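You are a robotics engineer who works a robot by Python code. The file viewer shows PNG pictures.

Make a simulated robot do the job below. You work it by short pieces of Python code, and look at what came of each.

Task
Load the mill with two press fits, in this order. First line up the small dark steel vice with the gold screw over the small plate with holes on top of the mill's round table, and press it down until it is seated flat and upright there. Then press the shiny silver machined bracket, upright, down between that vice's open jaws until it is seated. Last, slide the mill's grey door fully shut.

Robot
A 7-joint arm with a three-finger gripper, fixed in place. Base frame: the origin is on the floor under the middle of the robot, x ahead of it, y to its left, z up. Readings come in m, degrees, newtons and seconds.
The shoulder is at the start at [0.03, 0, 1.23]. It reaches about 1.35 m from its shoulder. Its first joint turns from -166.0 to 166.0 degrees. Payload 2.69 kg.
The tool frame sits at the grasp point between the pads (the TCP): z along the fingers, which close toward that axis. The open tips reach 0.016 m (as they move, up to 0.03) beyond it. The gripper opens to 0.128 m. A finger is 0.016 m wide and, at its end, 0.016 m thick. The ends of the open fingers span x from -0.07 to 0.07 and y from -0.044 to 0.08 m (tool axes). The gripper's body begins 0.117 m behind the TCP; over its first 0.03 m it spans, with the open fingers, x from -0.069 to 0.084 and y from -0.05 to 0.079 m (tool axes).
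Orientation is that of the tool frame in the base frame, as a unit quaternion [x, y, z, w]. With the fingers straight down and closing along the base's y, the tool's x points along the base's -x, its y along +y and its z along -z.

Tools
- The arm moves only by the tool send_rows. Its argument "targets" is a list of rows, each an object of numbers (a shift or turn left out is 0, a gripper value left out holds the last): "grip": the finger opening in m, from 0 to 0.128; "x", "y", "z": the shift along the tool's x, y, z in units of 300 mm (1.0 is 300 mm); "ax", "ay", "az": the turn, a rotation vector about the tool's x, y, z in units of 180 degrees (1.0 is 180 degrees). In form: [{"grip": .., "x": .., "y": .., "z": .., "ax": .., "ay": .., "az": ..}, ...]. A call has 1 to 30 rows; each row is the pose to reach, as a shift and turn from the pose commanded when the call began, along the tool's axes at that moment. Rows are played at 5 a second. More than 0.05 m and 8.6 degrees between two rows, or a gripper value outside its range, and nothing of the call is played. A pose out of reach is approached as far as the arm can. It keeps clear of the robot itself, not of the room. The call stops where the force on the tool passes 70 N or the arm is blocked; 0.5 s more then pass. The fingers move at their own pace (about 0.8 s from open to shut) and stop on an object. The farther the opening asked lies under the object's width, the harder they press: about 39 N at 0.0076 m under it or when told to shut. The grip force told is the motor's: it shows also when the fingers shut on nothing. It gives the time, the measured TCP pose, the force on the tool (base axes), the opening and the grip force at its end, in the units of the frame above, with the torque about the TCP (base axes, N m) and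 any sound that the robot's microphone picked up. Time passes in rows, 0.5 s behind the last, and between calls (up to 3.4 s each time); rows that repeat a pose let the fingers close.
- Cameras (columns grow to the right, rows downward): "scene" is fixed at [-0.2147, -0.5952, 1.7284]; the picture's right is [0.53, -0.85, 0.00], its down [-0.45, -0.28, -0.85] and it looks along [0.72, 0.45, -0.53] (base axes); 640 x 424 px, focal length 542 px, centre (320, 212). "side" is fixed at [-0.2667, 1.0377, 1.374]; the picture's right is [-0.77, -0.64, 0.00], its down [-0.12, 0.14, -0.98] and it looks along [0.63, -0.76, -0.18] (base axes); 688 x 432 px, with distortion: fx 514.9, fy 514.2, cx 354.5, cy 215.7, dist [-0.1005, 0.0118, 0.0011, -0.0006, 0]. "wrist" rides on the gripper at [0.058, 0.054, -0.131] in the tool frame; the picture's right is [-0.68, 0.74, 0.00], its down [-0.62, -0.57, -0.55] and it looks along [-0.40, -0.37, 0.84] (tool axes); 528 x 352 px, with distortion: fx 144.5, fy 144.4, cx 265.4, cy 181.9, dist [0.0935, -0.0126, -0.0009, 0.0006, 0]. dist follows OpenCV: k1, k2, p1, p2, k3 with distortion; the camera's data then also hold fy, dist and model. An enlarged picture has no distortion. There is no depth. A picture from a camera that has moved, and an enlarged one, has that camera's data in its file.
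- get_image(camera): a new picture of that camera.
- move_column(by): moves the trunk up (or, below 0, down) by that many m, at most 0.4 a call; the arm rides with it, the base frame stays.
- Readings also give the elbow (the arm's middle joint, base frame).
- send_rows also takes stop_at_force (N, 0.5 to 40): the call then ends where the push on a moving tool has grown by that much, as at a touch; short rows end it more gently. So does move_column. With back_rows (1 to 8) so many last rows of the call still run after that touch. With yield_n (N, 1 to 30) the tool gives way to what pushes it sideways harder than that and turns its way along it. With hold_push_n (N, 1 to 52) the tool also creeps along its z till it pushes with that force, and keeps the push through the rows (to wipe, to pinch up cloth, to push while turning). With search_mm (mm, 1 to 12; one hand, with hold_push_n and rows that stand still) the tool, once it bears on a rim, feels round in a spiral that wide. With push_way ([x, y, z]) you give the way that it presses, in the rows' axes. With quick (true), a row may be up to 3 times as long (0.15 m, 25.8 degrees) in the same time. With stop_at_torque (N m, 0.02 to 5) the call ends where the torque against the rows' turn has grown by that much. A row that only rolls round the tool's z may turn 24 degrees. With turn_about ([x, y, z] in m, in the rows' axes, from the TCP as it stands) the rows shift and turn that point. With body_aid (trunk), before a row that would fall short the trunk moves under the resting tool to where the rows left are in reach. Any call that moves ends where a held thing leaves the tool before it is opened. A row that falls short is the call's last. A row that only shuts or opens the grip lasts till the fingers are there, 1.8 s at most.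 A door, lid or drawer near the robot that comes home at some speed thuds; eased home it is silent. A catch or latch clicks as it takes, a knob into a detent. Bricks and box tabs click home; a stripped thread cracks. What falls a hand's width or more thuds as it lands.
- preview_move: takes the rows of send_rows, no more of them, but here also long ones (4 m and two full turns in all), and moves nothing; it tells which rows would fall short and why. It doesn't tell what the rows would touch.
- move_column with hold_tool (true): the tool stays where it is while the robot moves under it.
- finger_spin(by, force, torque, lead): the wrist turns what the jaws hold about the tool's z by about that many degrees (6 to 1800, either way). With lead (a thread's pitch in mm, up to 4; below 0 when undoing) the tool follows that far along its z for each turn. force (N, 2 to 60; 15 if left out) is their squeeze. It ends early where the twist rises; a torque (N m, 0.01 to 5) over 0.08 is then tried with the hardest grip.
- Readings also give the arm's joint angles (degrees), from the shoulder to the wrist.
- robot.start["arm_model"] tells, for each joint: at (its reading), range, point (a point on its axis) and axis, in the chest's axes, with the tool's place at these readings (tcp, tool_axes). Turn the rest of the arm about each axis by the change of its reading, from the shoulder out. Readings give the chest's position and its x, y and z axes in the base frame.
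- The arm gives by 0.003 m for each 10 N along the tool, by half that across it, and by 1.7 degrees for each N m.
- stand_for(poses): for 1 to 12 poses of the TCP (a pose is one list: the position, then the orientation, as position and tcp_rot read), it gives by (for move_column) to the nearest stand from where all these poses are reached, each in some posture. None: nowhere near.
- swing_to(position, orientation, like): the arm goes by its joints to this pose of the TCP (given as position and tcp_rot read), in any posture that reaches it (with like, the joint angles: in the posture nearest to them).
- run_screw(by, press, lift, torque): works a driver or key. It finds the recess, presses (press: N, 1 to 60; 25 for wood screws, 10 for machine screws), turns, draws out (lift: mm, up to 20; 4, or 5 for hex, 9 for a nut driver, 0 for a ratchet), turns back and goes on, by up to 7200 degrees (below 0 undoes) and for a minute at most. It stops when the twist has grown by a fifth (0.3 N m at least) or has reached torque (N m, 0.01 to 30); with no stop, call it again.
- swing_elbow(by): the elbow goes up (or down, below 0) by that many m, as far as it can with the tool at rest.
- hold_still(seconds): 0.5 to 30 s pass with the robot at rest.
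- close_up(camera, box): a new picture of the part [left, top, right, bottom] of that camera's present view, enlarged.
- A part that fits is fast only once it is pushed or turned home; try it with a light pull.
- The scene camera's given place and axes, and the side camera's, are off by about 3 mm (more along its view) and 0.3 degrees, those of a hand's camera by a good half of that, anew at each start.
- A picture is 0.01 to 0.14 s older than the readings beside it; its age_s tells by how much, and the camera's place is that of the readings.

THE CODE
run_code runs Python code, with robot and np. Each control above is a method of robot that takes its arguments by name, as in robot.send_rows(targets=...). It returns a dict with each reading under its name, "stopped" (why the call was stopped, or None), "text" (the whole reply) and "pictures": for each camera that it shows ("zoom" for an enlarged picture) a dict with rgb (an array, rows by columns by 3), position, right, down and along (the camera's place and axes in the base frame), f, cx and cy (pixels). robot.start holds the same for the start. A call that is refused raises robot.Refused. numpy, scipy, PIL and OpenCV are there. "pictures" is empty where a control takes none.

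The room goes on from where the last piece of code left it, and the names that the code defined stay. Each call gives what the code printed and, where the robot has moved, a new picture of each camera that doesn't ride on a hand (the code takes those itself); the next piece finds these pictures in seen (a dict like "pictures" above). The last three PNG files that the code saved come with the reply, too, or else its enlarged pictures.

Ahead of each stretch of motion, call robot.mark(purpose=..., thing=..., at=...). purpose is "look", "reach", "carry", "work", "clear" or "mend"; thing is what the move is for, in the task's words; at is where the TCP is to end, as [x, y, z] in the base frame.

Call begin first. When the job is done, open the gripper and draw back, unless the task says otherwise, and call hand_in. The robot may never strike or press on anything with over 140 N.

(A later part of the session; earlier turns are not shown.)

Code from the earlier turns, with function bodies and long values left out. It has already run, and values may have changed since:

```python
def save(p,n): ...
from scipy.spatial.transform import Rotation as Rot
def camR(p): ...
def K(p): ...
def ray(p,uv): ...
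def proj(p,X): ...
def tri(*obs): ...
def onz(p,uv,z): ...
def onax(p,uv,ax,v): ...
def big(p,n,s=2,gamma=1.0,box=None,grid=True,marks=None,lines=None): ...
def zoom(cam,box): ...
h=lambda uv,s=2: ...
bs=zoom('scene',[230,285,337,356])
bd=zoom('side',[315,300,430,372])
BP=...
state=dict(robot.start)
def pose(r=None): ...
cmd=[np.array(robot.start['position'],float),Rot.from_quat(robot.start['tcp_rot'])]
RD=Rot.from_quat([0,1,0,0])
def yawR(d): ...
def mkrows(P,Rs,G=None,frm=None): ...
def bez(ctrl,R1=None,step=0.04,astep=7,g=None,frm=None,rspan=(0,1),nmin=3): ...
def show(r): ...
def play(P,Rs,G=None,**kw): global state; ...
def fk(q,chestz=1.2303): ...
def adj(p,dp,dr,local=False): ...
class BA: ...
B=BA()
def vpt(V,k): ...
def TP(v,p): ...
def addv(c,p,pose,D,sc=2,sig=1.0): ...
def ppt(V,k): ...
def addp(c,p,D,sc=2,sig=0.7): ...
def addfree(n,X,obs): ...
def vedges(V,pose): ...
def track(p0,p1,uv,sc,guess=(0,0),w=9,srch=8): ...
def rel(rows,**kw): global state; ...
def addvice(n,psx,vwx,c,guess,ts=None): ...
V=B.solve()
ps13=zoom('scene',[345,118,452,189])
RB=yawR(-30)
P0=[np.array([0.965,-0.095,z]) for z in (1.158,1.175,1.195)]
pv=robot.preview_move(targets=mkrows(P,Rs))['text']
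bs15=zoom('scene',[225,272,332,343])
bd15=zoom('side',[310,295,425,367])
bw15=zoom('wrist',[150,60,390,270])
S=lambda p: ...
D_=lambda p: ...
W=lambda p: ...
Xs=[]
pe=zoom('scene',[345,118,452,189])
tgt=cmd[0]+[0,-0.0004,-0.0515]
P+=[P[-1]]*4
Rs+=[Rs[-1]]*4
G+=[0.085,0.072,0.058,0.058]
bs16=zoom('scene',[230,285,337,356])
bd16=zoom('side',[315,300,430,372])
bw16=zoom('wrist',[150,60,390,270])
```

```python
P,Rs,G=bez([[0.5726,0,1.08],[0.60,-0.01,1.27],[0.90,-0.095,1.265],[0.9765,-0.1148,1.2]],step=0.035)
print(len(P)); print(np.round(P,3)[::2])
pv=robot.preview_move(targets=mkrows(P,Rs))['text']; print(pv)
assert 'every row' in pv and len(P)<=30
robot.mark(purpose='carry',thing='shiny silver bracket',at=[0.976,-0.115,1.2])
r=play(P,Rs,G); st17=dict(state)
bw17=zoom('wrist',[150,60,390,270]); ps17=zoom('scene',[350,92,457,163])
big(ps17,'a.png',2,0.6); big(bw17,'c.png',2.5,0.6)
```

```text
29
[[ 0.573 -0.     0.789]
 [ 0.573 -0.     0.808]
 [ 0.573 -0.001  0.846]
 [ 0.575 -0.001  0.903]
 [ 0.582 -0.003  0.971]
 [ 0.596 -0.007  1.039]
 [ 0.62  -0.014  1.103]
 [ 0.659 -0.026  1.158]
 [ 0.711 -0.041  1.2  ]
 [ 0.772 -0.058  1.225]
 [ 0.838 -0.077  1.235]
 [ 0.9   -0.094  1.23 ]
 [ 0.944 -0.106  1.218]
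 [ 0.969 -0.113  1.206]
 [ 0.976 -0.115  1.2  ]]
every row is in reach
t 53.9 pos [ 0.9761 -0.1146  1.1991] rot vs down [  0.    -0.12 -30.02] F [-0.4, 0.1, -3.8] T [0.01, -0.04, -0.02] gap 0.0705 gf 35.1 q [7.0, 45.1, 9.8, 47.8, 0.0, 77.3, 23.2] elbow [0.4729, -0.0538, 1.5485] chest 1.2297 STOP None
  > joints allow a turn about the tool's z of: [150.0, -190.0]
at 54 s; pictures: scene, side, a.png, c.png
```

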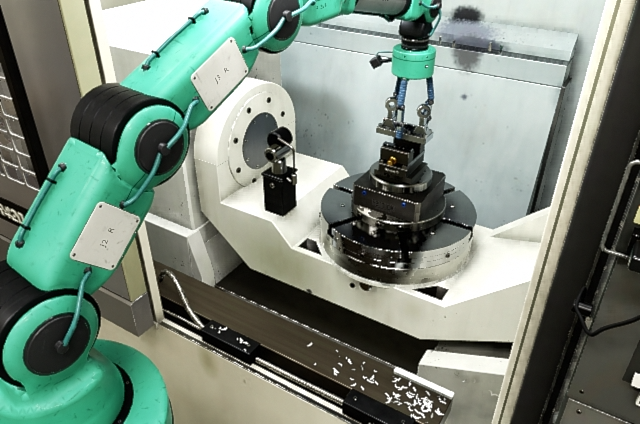

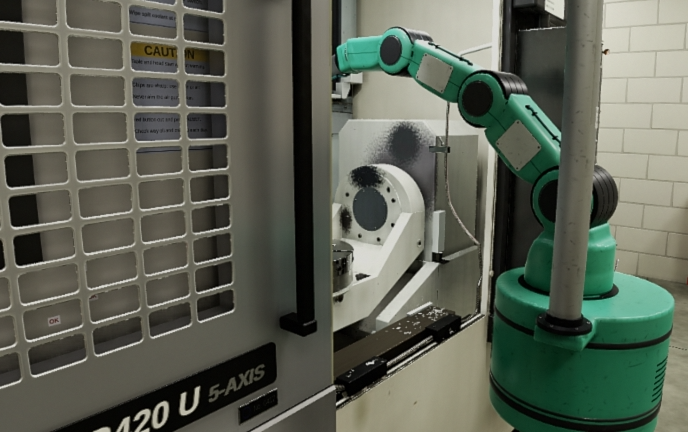

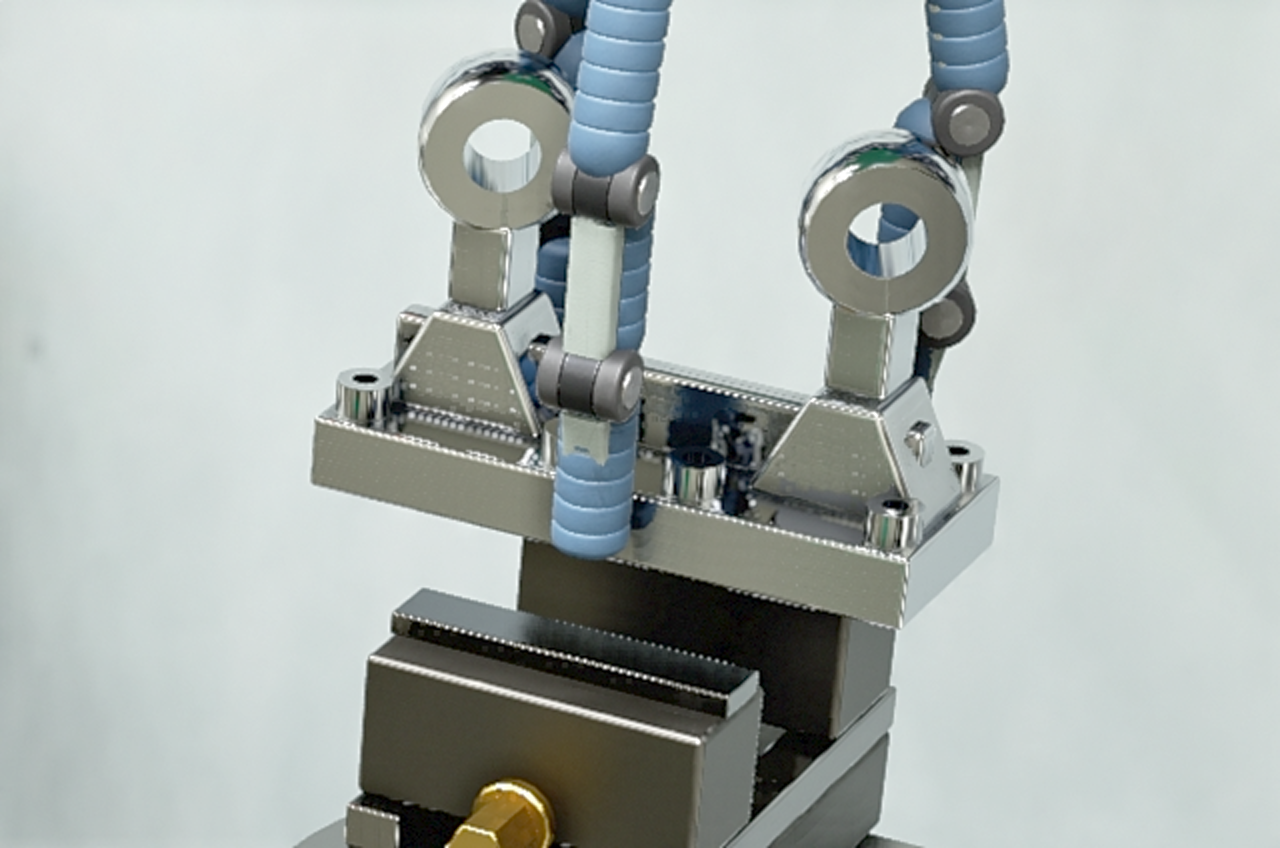

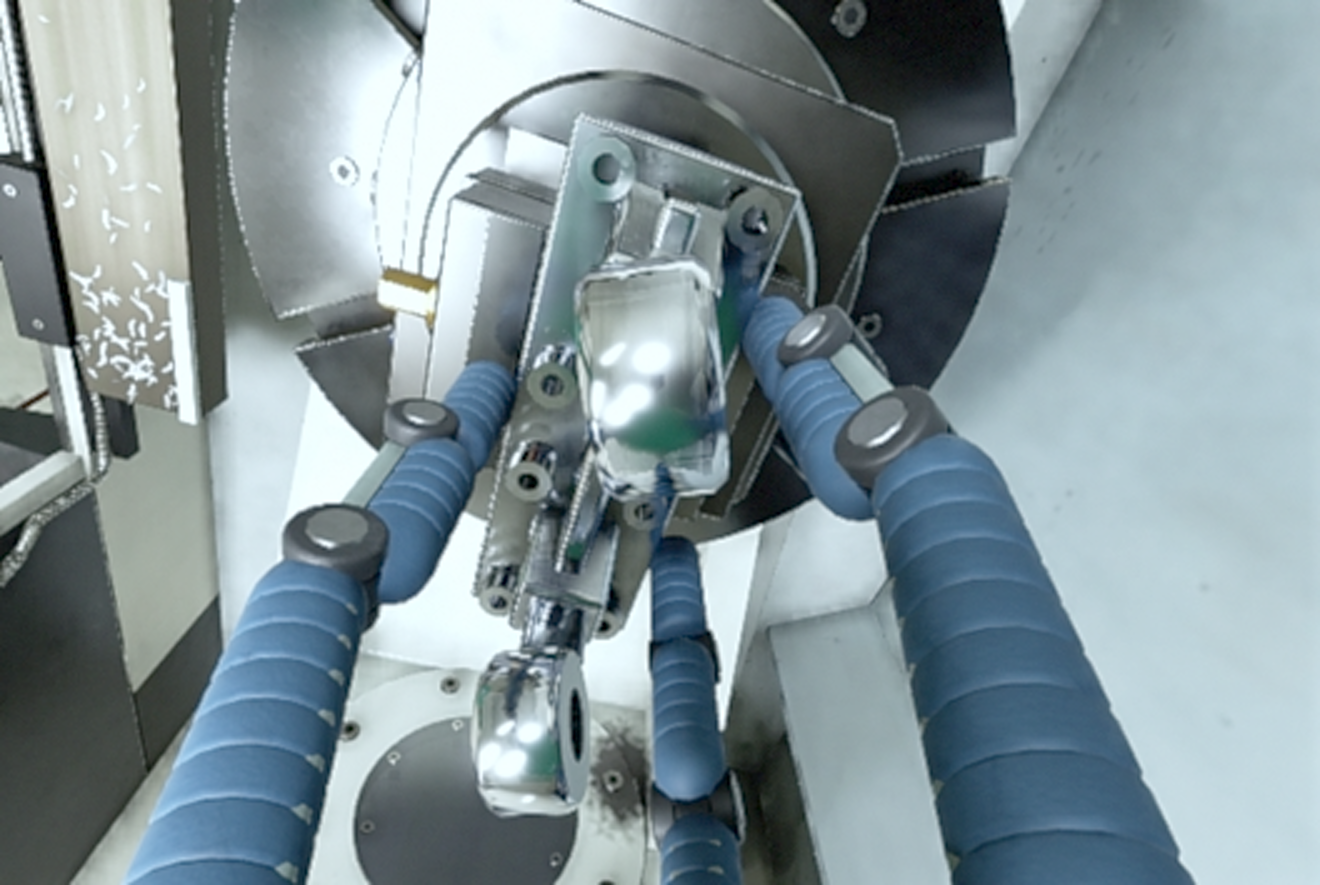

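```python
B.var('bm',[.0243,.0668,.0155],.001)
def bpt(V,k):
    a,b,c=V['bm']; s=lambda ch:1 if ch=='+' else -1
    if k in ('boss+-','boss--','bossm-'): return V[k]-V['b0'][:3]
    return (a*s(k[2]),b*s(k[1]),c if k[0]=='t' else 0)
def addb(c,p,pose,D,sc=2,sig=1.0):
    for k,uv in D.items(): B.add(c,p,uv,(lambda V,k=k:TP(V[pose],bpt(V,k))),sc,sig,pose+k)
B.var('b0',[.562,0,.7522,0,0,0],[.02]*3+[.0003,.0003,.0003]); B.var('b17',[.965,-.115,1.165,0,0,0],[.02]*3+[.005]*3); B.var('vf',[.965,-.115,1.078,0,0,0],[.02]*3+[.0005,.0005,.01])
addb('scene',bs,'b0',{'t+-':(264,489),'t--':(797,738),'b--':(797,795),'b+-':(270,543),'t-+':(931,592)})
addb('side',bd,'b0',{'t+-':(474,667),'t--':(831,473),'b--':(831,534),'b+-':(474,731),'t++':(308,607),'b++':(309,670)})
addb('w15',bw15,'b0',{'t+-':(595,116),'t++':(761,176),'boss+-':(617,156),'bossm-':(552,405),'boss--':(524,513)},2.5)
addb('scene',ps17,'b17',{'t+-':(317,417),'b+-':(312,482),'t--':(907,561),'b--':(899,630),'t-+':(998,477),'b-+':(991,544),'boss+-':(365,378),'boss--':(897,508)})
addb('w17',bw17,'b17',{'t+-':(580,116),'t++':(799,193),'boss+-':(606,168),'bossm-':(529,481),'boss--':(497,600)},2.5)
addv('scene',pe,'vf',{'n+-':(453,303),'n++':(483,278),'n-+':(818,361),'n--':(787,388),'f+-':(593,187),'f++':(621,165),'f-+':(947,242),'f--':(918,267),'r+-':(407,494),'jaw n+-':(430,346),'jaw n--':(760,431),'b+-':(401,631),'b--':(726,720),'jaw f+-':(586,218),'jaw f--':(906,296),'screw':(535,544)})
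addv('w17',bw17,'vf',{'n+-':(489,212),'jaw n+-':(453,196),'r+-':(468,176)},2.5)
addp('w17',bw17,{'c-+':(506,126)},2.5,1.5); B.add('w17',bw17,(851,16),lambda V:V['tscrew'],2.5)
V=B.solve()
print(V['bm'],V['vf'],V['vf']-V['pl']); i,j=B.idx['vf'],B.idx['b17']; print('bracket - vice',V['b17']-V['vf'],np.sqrt(np.diag(B.cov[i,i]+B.cov[j,j]-B.cov[i,j]-B.cov[j,i])))
```

```text
rms 0.49078026042722916 [('scene', 'v4b--', array([-2. , -0.2]))]
[0.0244 0.0668 0.0153] [ 0.9646 -0.1152  1.0782  0.     -0.      0.0019] [-0.0001  0.0001  0.0009 -0.     -0.0001  0.0025]
bracket - vice [ 0.0012  0.0005  0.0858  0.0032 -0.0012 -0.0044] [0.0005 0.0003 0.0004 0.0029 0.0044 0.0043]
at 54 s; pictures: none, as the robot has not moved
```

```python
robot.mark(purpose='work',thing="press the bracket between the vice's jaws",at=[0.975,-0.115,1.178])
c=cmd[0].copy(); R1=Rot.from_rotvec([-0.001,0.001,0.002])*cmd[1]
P=[c+[-0.001,-0.0005,-d] for d in (0.004,0.008,0.012,0.015,0.017,0.019,0.021,0.023,0.025)]
r=play(P,[R1]*len(P),stop_at_force=15); st18=dict(state)
def bedges(V,pose):
    a,b,c=V['bm'];E=[]
    for z in (0,c):
        q=[(a,b,z),(a,-b,z),(-a,-b,z),(-a,b,z)]
        for i in range(4):E.append((TP(pose,q[i]),TP(pose,q[(i+1)%4])))
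    return E
seat=V['vf']+[0,0,V['vm'][6],0,0,0]
bw18=zoom('wrist',[150,60,390,270]); ps18=zoom('scene',[350,92,457,163])
big(S(ps18),'a.png',2,0.6,lines=bedges(V,seat)); big(bw18,'c.png',2.5,0.6)
```

```text
t 55.9 pos [ 0.9749 -0.1161  1.1792] rot vs down [ -0.12   0.   -30.02] F [1.4, -2.0, 4.2] T [-0.12, 0.22, 0.09] gap 0.0705 gf 34.8 q [7.0, 45.2, 10.6, 48.5, -0.1, 75.7, 23.1] elbow [0.4772, -0.0519, 1.5432] chest 1.2298 STOP None
  > joints allow a turn about the tool's z of: [150.0, -190.0]
at 56 s; pictures: scene, side, a.png, c.png
```

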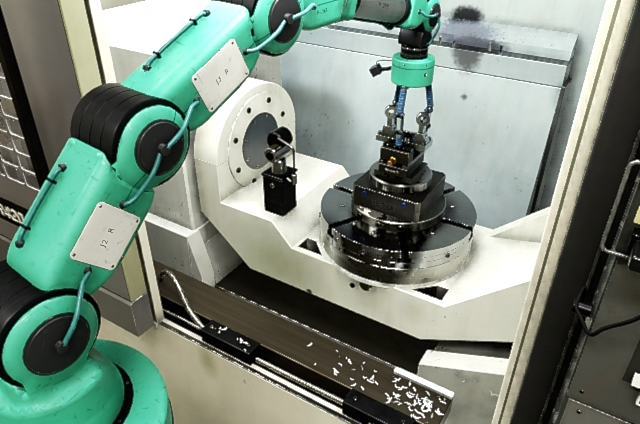

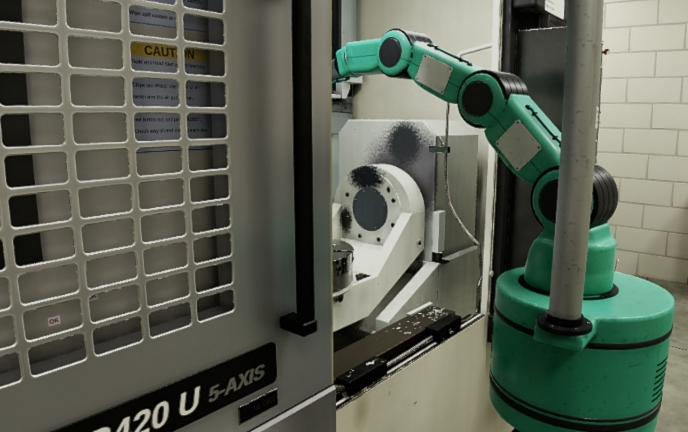

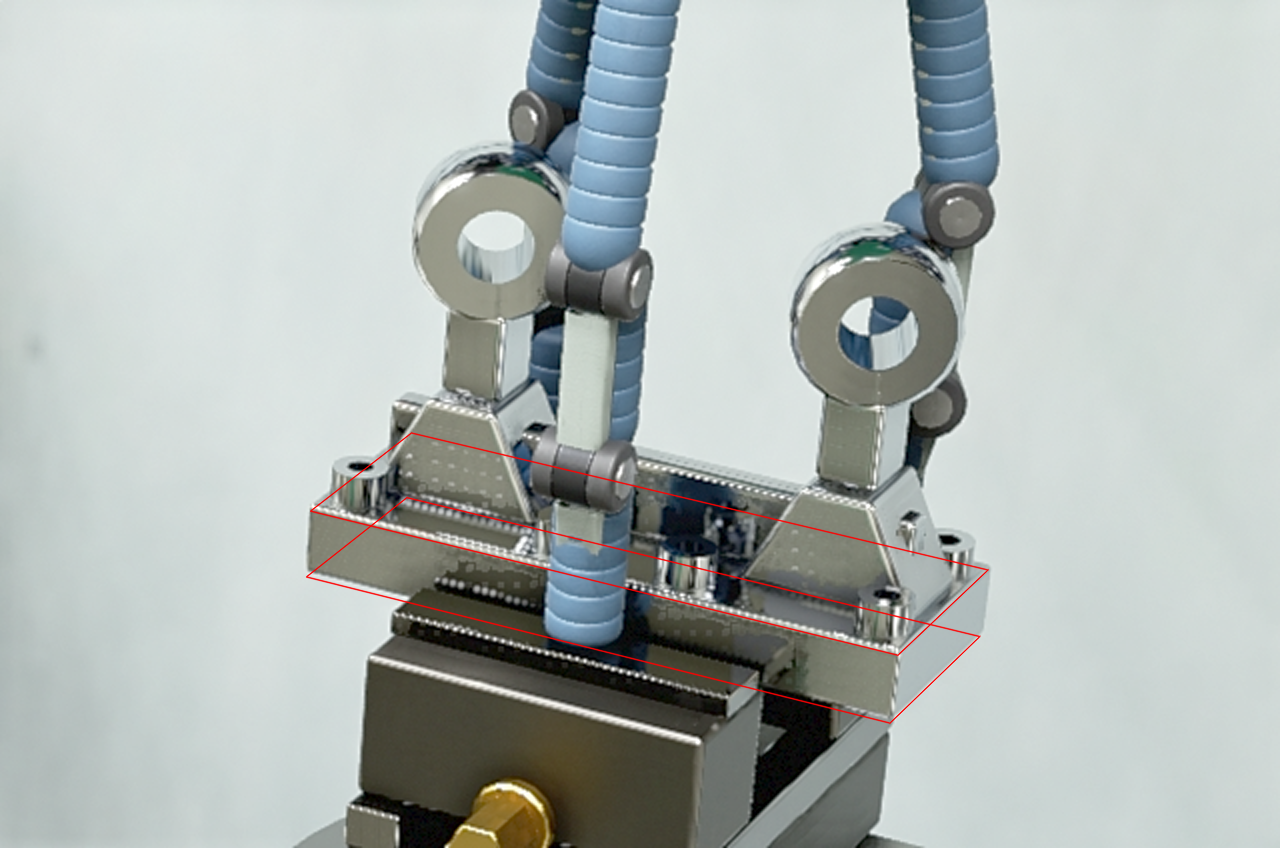

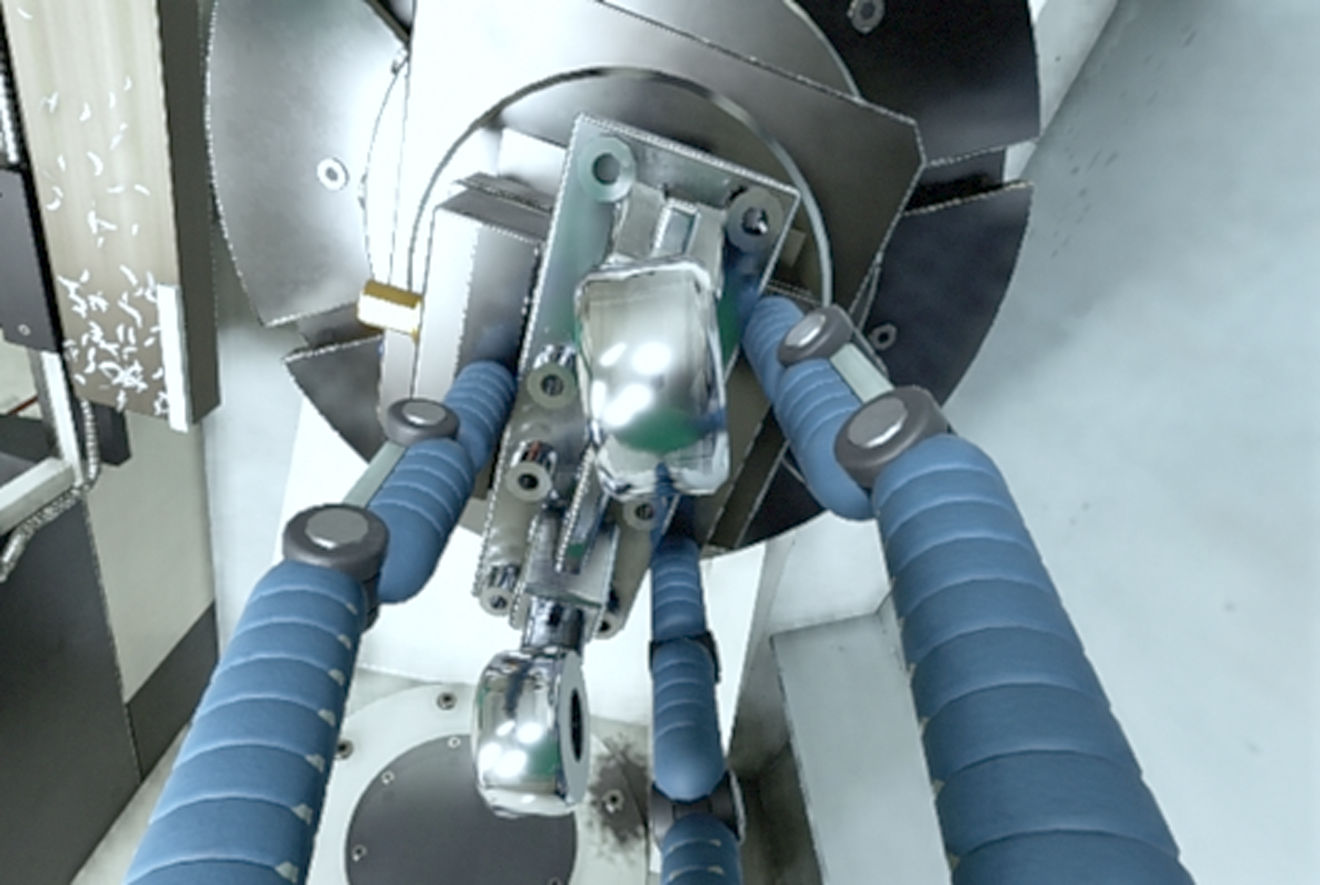

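```python
X,e=tri((S(bs16),h((502,676))),(D_(bd16),h((692,620)))); print(X,e,'tip over foot',X[2]-V['b0'][2],'step',V['vm'][3]-V['vm'][6])
big(ps18,'a.png',8,0.45,box=[230,270,390,370]); big(bd16,'b.png',8,0.6,box=[280,250,420,340])
for uv in ((365,378),(897,508),(886,240),(503,155),(628,383)):
    print(uv,track(ps17,ps18,uv,2,(-7,91),srch=6))
```

```text
[ 0.5284 -0.0007  0.7575] [0.0002, 0.0002] tip over foot 0.005064595097280522 step 0.005397335423838995
(365, 378) (array([360., 466.]), 0.95)
(897, 508) (array([888.25, 598.25]), 0.93)
(886, 240) (array([877.5 , 331.25]), 0.99)
(503, 155) (array([497.25, 245.  ]), 0.99)
(628, 383) (array([621.75, 473.5 ]), 0.95)
at 56 s; pictures: a.png, b.png
```

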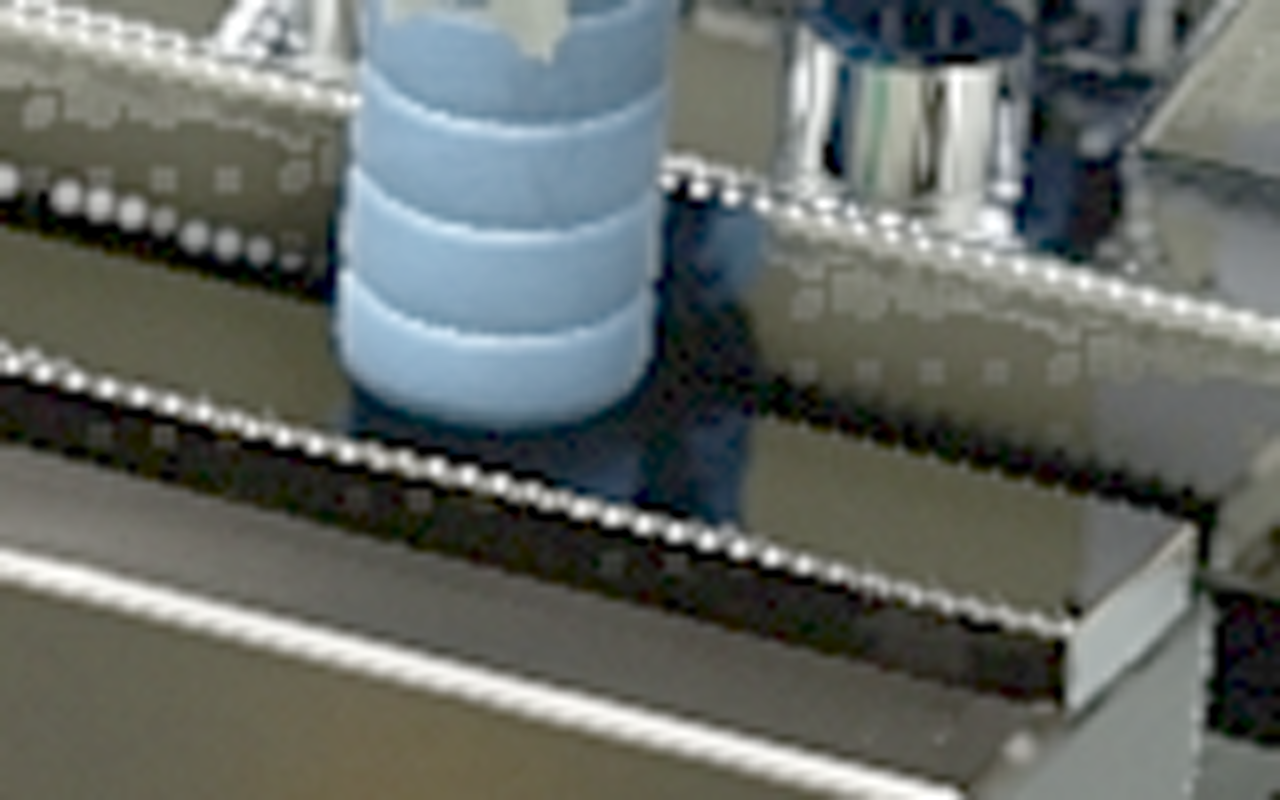

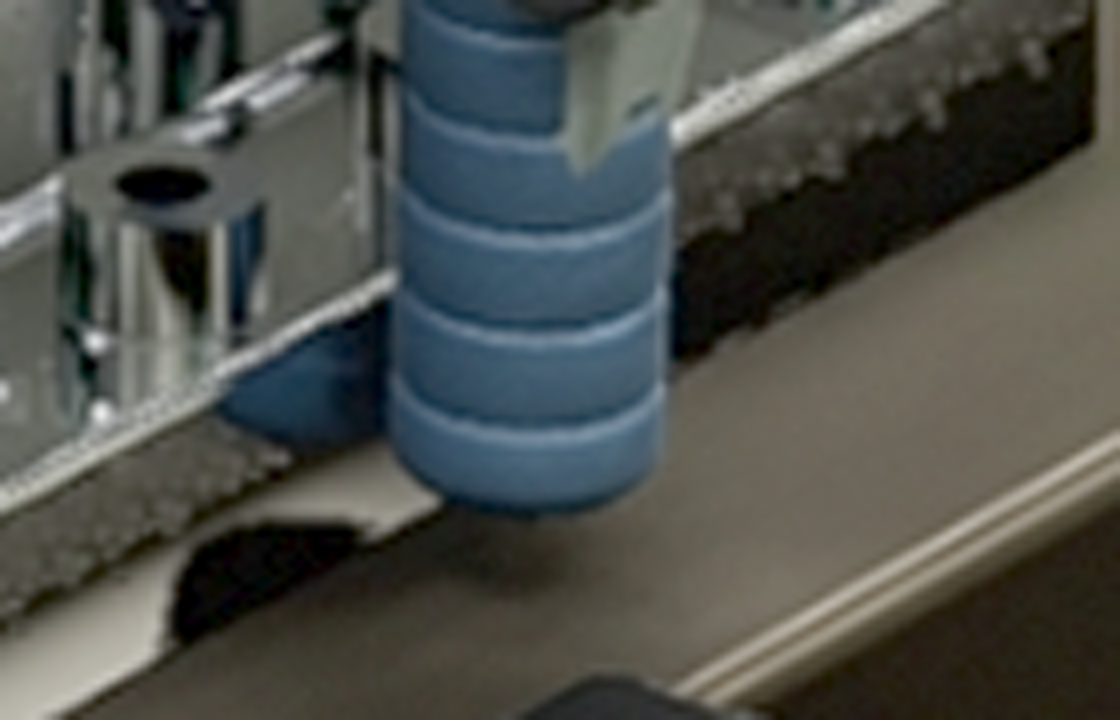

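```python
a=zoom('side',[310,0,490,130]); big(a,'a.png',2,0.6)
b=zoom('scene',[320,0,520,100]); big(b,'b.png',2,1.3)
c=zoom('wrist',[240,110,310,185]); big(c,'c.png',2.5,1.0)
```

```text
at 56 s; pictures: a.png, b.png, c.png
```

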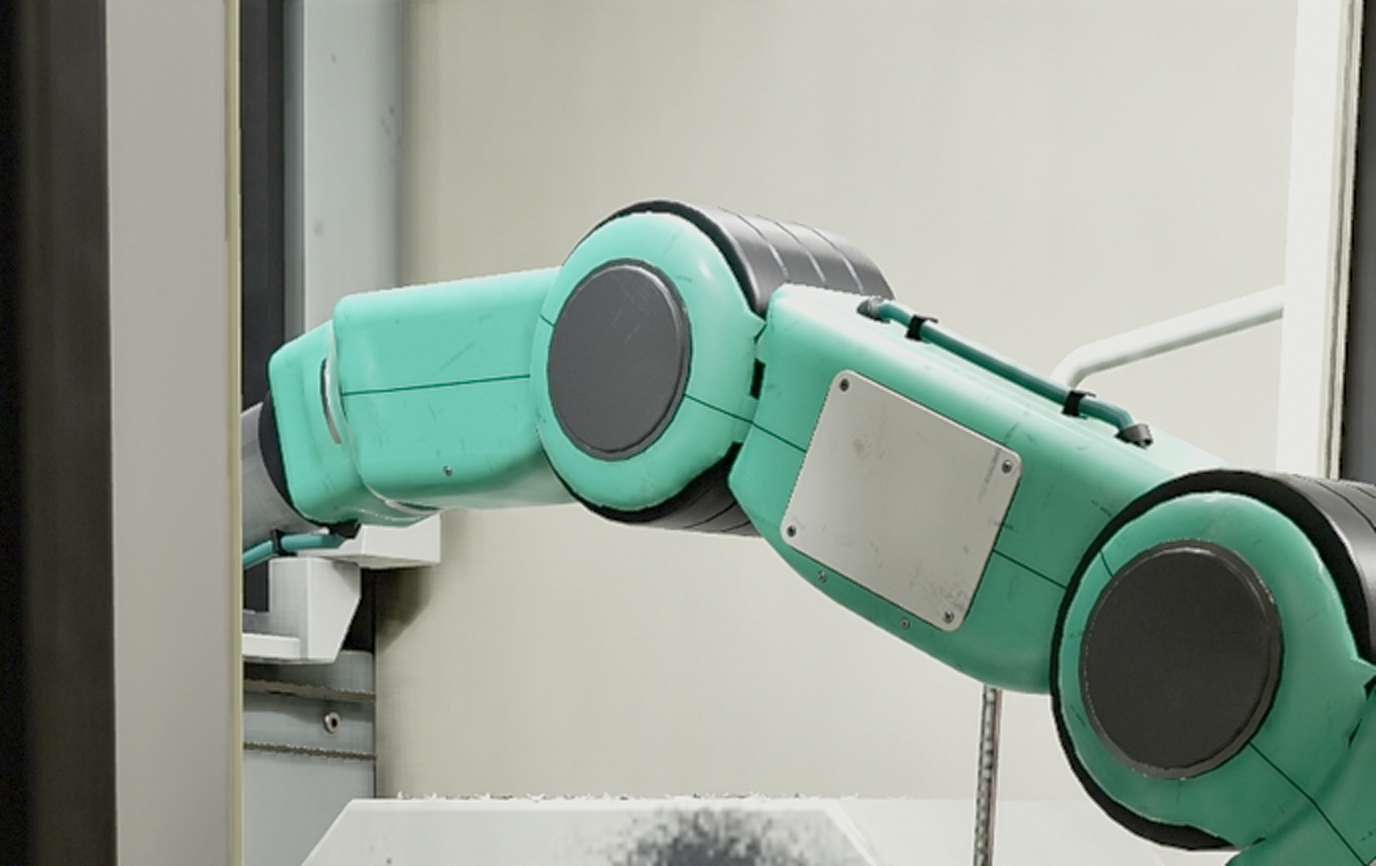

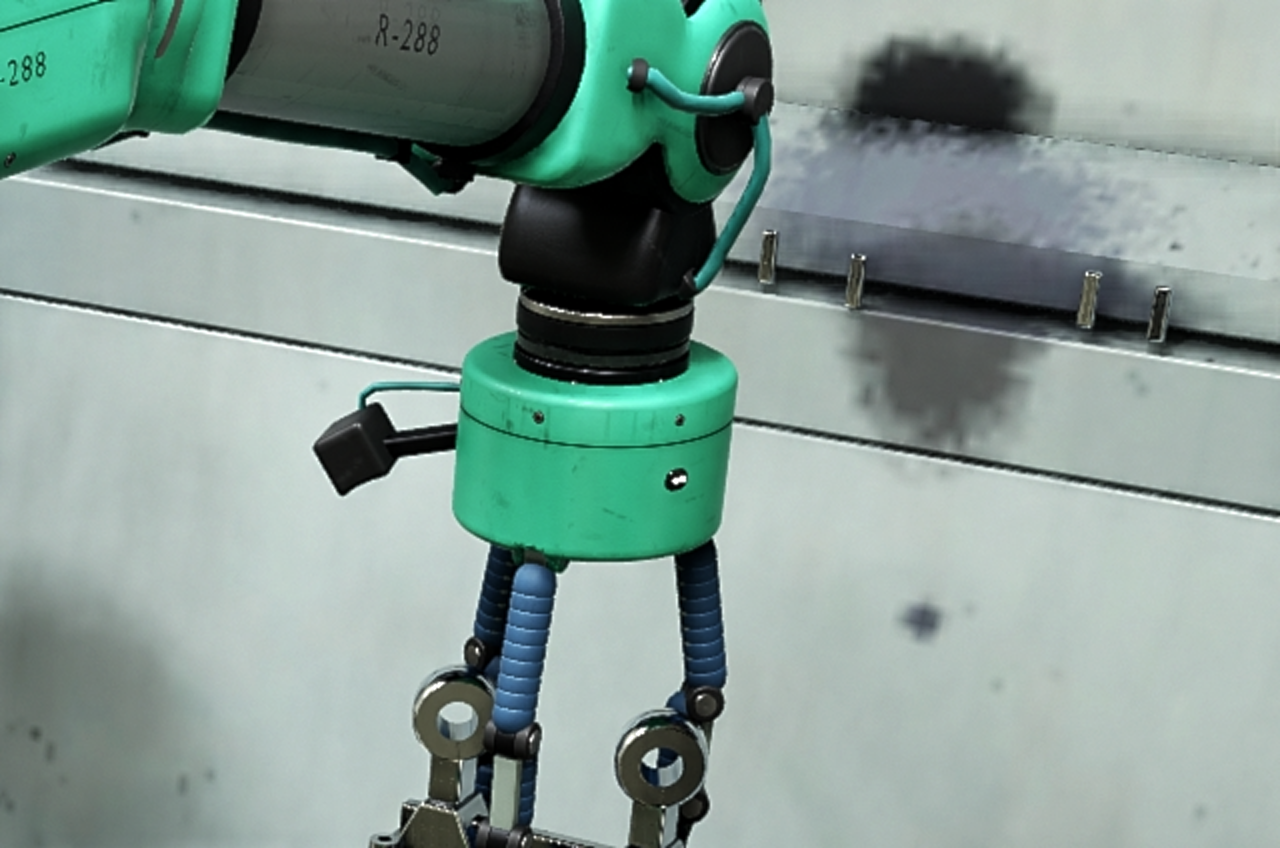

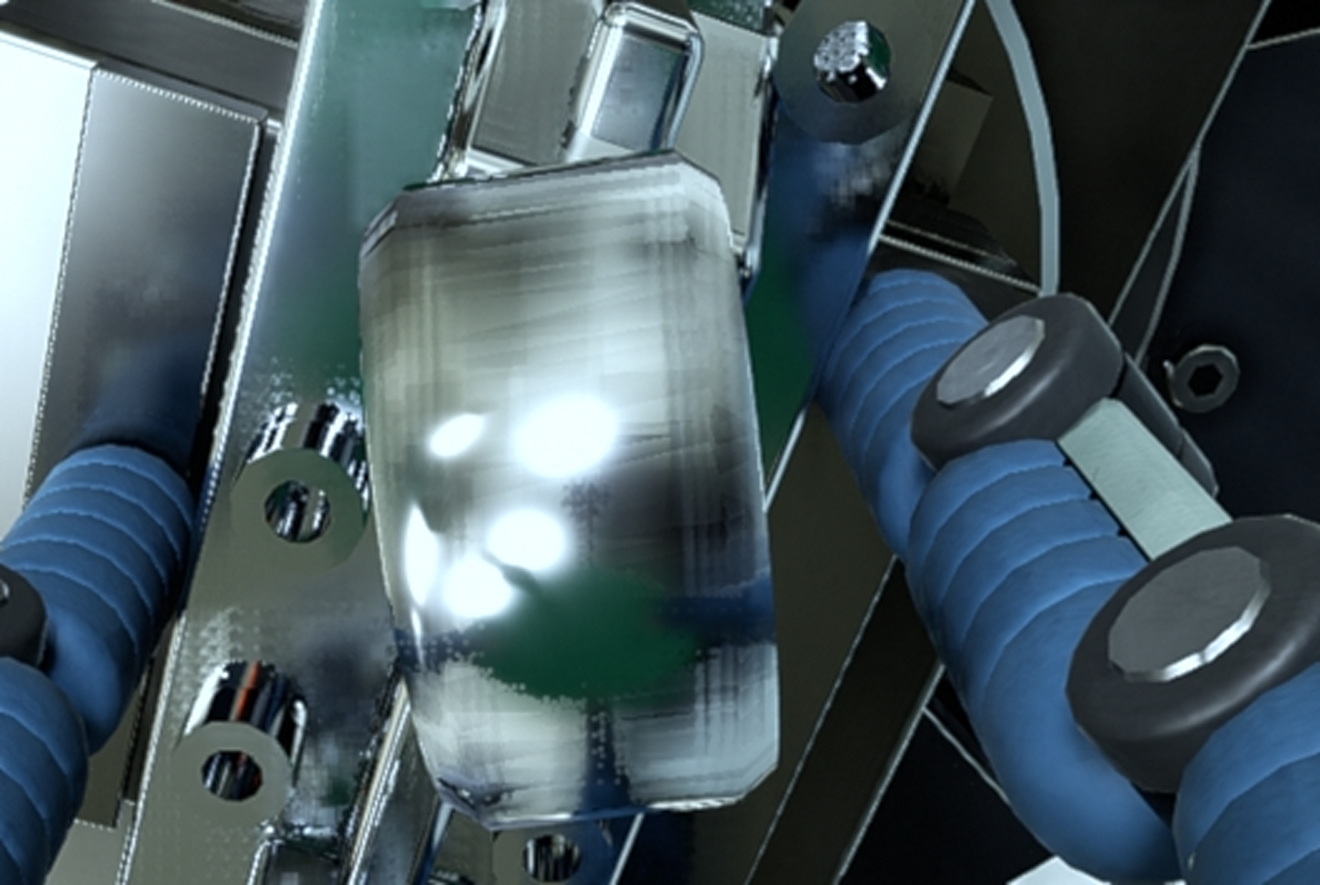

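```python
robot.mark(purpose='work',thing="press the bracket between the vice's jaws",at=[0.975,-0.115,1.182])
r=rel([dict(z=-d/300,grip=g) for d,g in ((2,.078),(3.5,.078),(5,.078),(7,.078),(8,.078),(8,.058),(8,.058),(8,.058))])
bw19=zoom('wrist',[150,60,390,270]); ps19=zoom('scene',[350,92,457,163])
TB=((360,466),(888,598),(877,331),(497,245),(622,473),(700,742),(375,826))
for uv in TB: print(uv,track(ps18,ps19,uv,2,(0,-4),srch=10))
big(S(ps19),'a.png',2,0.6,lines=bedges(V,seat))
```

```text
t 58.1 pos [ 0.9762 -0.1161  1.1838] rot vs down [ -0.12   0.23 -30.02] F [-1.4, -0.7, -0.3] T [-0.09, 0.0, -0.03] gap 0.0709 gf 38.6 q [6.9, 45.3, 10.4, 48.3, -0.1, 76.2, 23.2] elbow [0.4754, -0.0548, 1.5433] chest 1.2297 STOP None
  > mean force: [-0.47, 0.32, 0.38]
(360, 466) (array([359.5, 466. ]), 0.98)
(888, 598) (array([887.5, 598. ]), 0.98)
(877, 331) (array([875.  , 330.75]), 0.93)
(497, 245) (array([497.  , 245.25]), 1.0)
(622, 473) (array([619.75, 455.75]), 0.81)
(700, 742) (array([700., 742.]), 1.0)
(375, 826) (array([375., 826.]), 1.0)
at 58 s; pictures: scene, side, a.png
```

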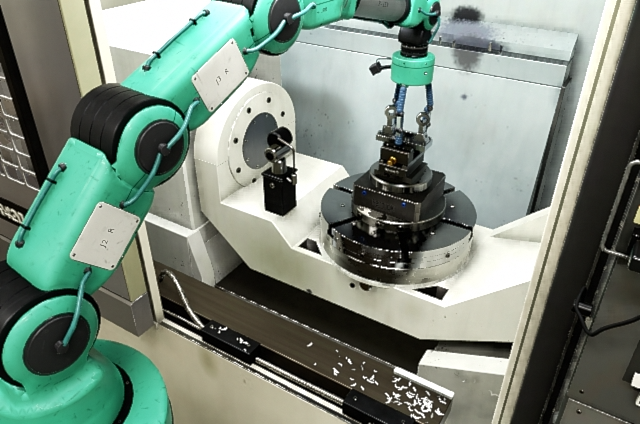

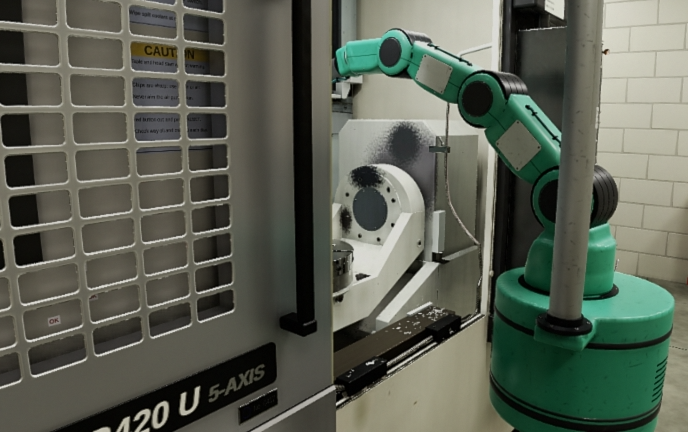

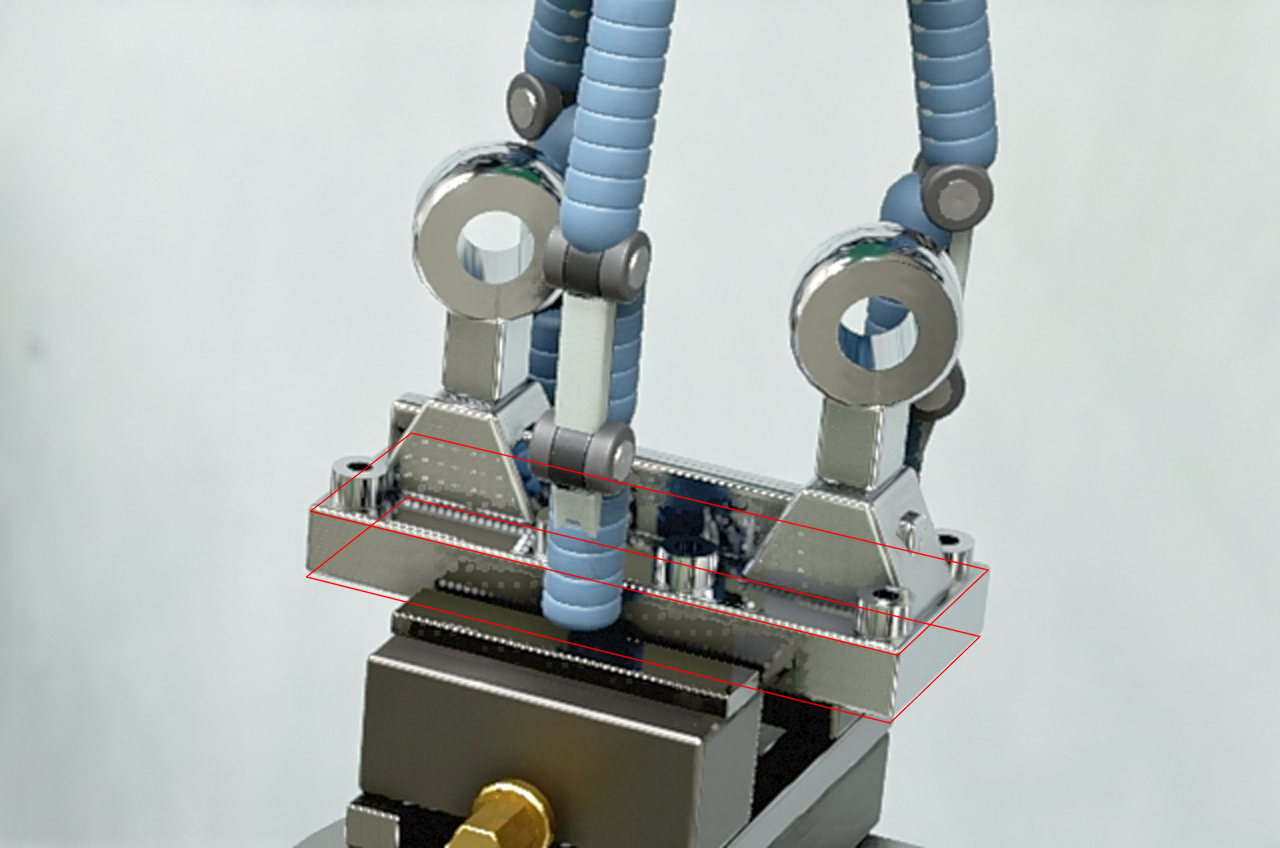

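```python
robot.mark(purpose='work',thing="press the bracket between the vice's jaws",at=[0.975,-0.115,1.181])
r=rel([dict(z=0.0)]*11,hold_push_n=42)
bw20=zoom('wrist',[150,60,390,270]); ps20=zoom('scene',[350,92,457,163])
TB=((360,466),(888,598),(877,331),(497,245),(620,456),(957,198),(700,742),(375,826))
for uv in TB: print(uv,track(ps19,ps20,uv,2,(0,8),srch=12))
big(S(ps20),'a.png',2,0.6,lines=bedges(V,seat)); big(bw20,'c.png',2.5,0.6)
```

```text
t 60.5 pos [ 0.9762 -0.1161  1.1837] rot vs down [ -0.12   0.23 -30.02] F [-3.2, 0.2, 41.1] T [0.03, 0.63, -0.03] gap 0.0709 gf 38.9 q [6.9, 45.8, 10.2, 47.8, -0.2, 76.5, 23.2] elbow [0.4805, -0.0539, 1.5368] chest 1.2296 STOP None
  > mean force: [-2.35, 0.35, 32.62]
(360, 466) (array([360., 466.]), 1.0)
(888, 598) (array([888., 598.]), 0.99)
(877, 331) (array([877., 331.]), 1.0)
(497, 245) (array([497., 245.]), 1.0)
(620, 456) (array([620., 456.]), 1.0)
(957, 198) (array([956.5, 198. ]), 0.97)
(700, 742) (array([700., 742.]), 1.0)
(375, 826) (array([375., 826.]), 1.0)
at 61 s; pictures: scene, side, a.png, c.png
```

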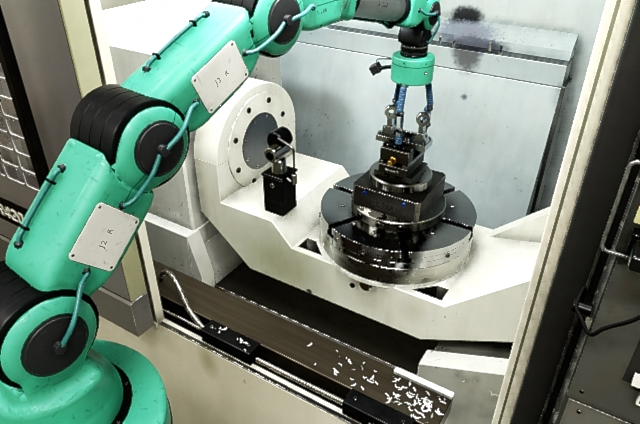

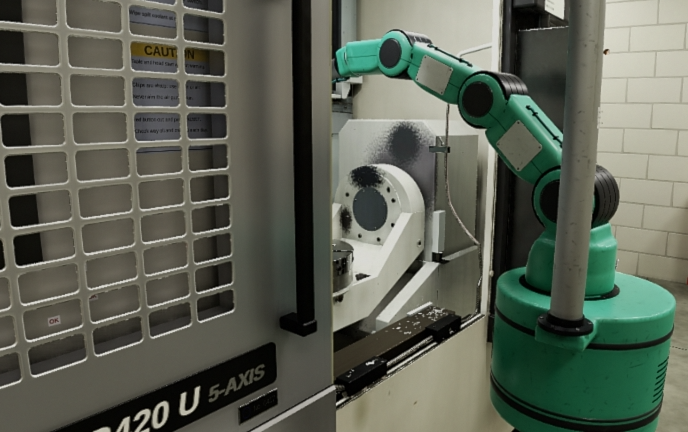

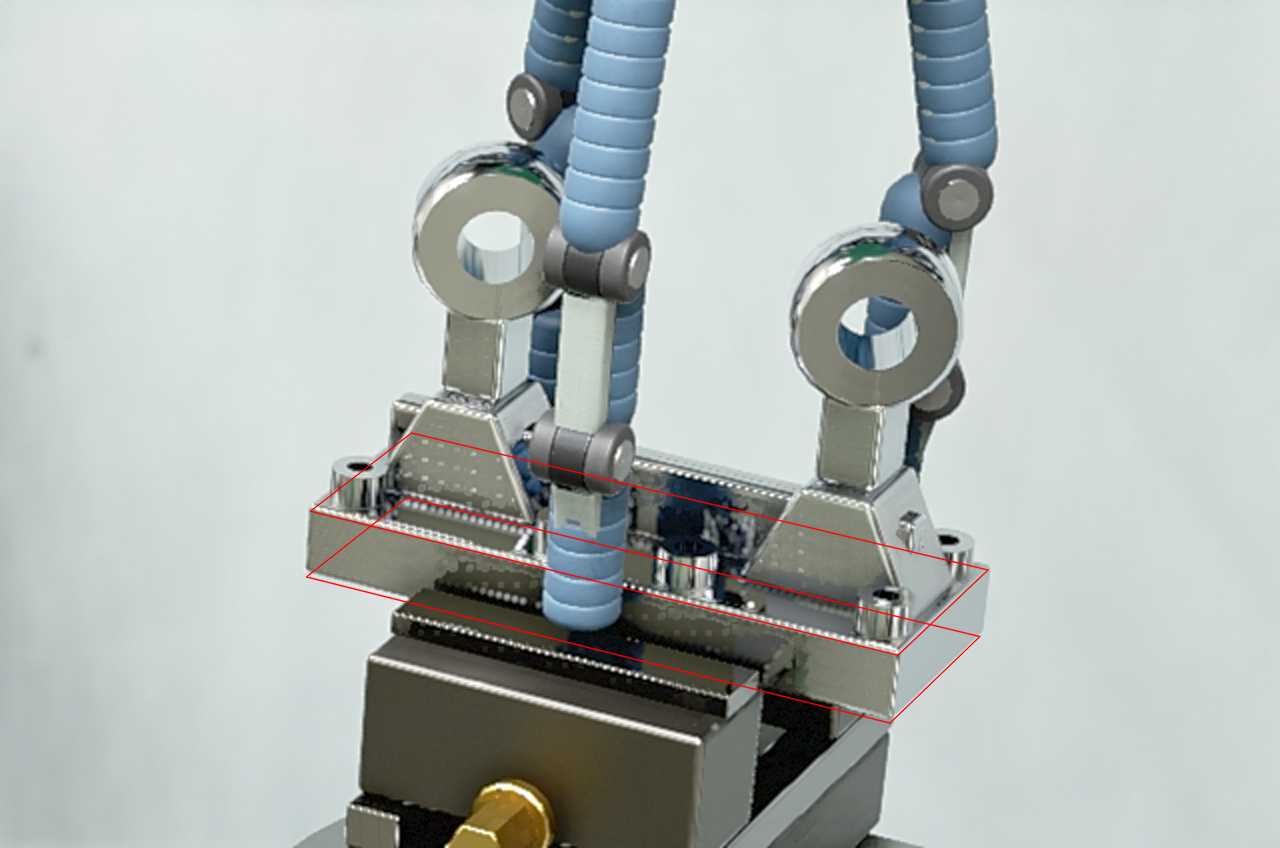

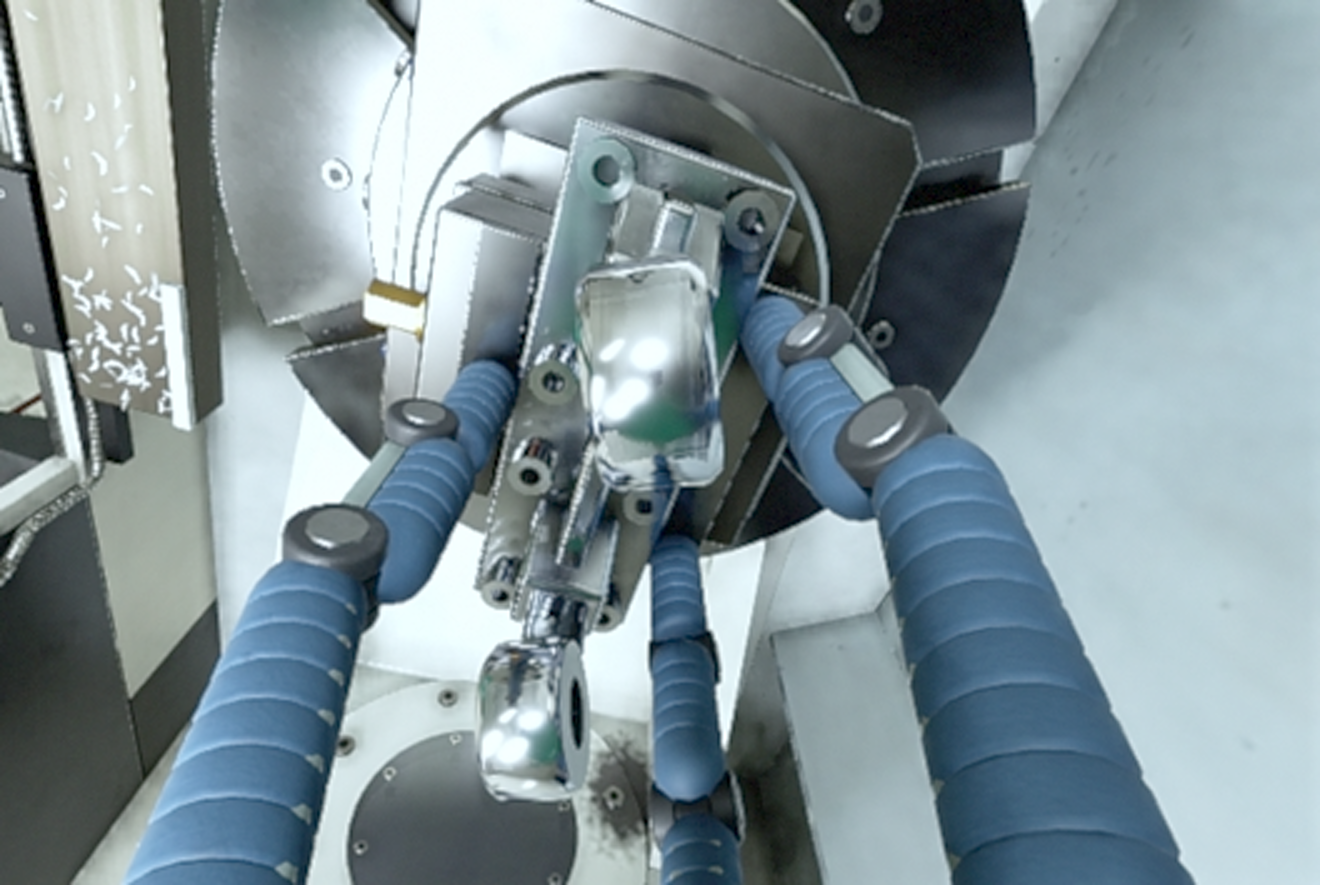

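```python
robot.mark(purpose='work',thing="light pull on the bracket to check the fit",at=[0.975,-0.115,1.185])
r=rel([dict(z=-d/300) for d in (5,12,19,24,27,29,31,31,31)])
bw21=zoom('wrist',[150,60,390,270]); ps21=zoom('scene',[350,92,457,163])
for uv in TB: print(uv,track(ps19,ps21,uv,2,(0,-8),srch=12))
big(S(ps21),'a.png',2,0.6,lines=bedges(V,seat))
```

```text
t 62.5 pos [ 0.975  -0.1162  1.187 ] rot vs down [  0.     0.12 -30.02] F [0.2, 0.0, -3.2] T [0.0, -0.05, -0.01] gap 0.0709 gf 38.4 q [7.0, 45.1, 10.4, 48.3, -0.1, 76.3, 23.1] elbow [0.4727, -0.0507, 1.5456] chest 1.2303 STOP None
  > mean force: [-0.37, 0.06, -4.21]
(360, 466) (array([362.75, 452.75]), 0.97)
(888, 598) (array([892., 585.]), 0.97)
(877, 331) (array([880.75, 317.5 ]), 0.99)
(497, 245) (array([500.25, 231.25]), 0.99)
(620, 456) (array([623.25, 442.75]), 0.95)
(957, 198) (array([958.25, 184.75]), 0.76)
(700, 742) (array([700.25, 742.  ]), 0.97)
(375, 826) (array([375., 826.]), 1.0)
at 63 s; pictures: scene, side, a.png
```

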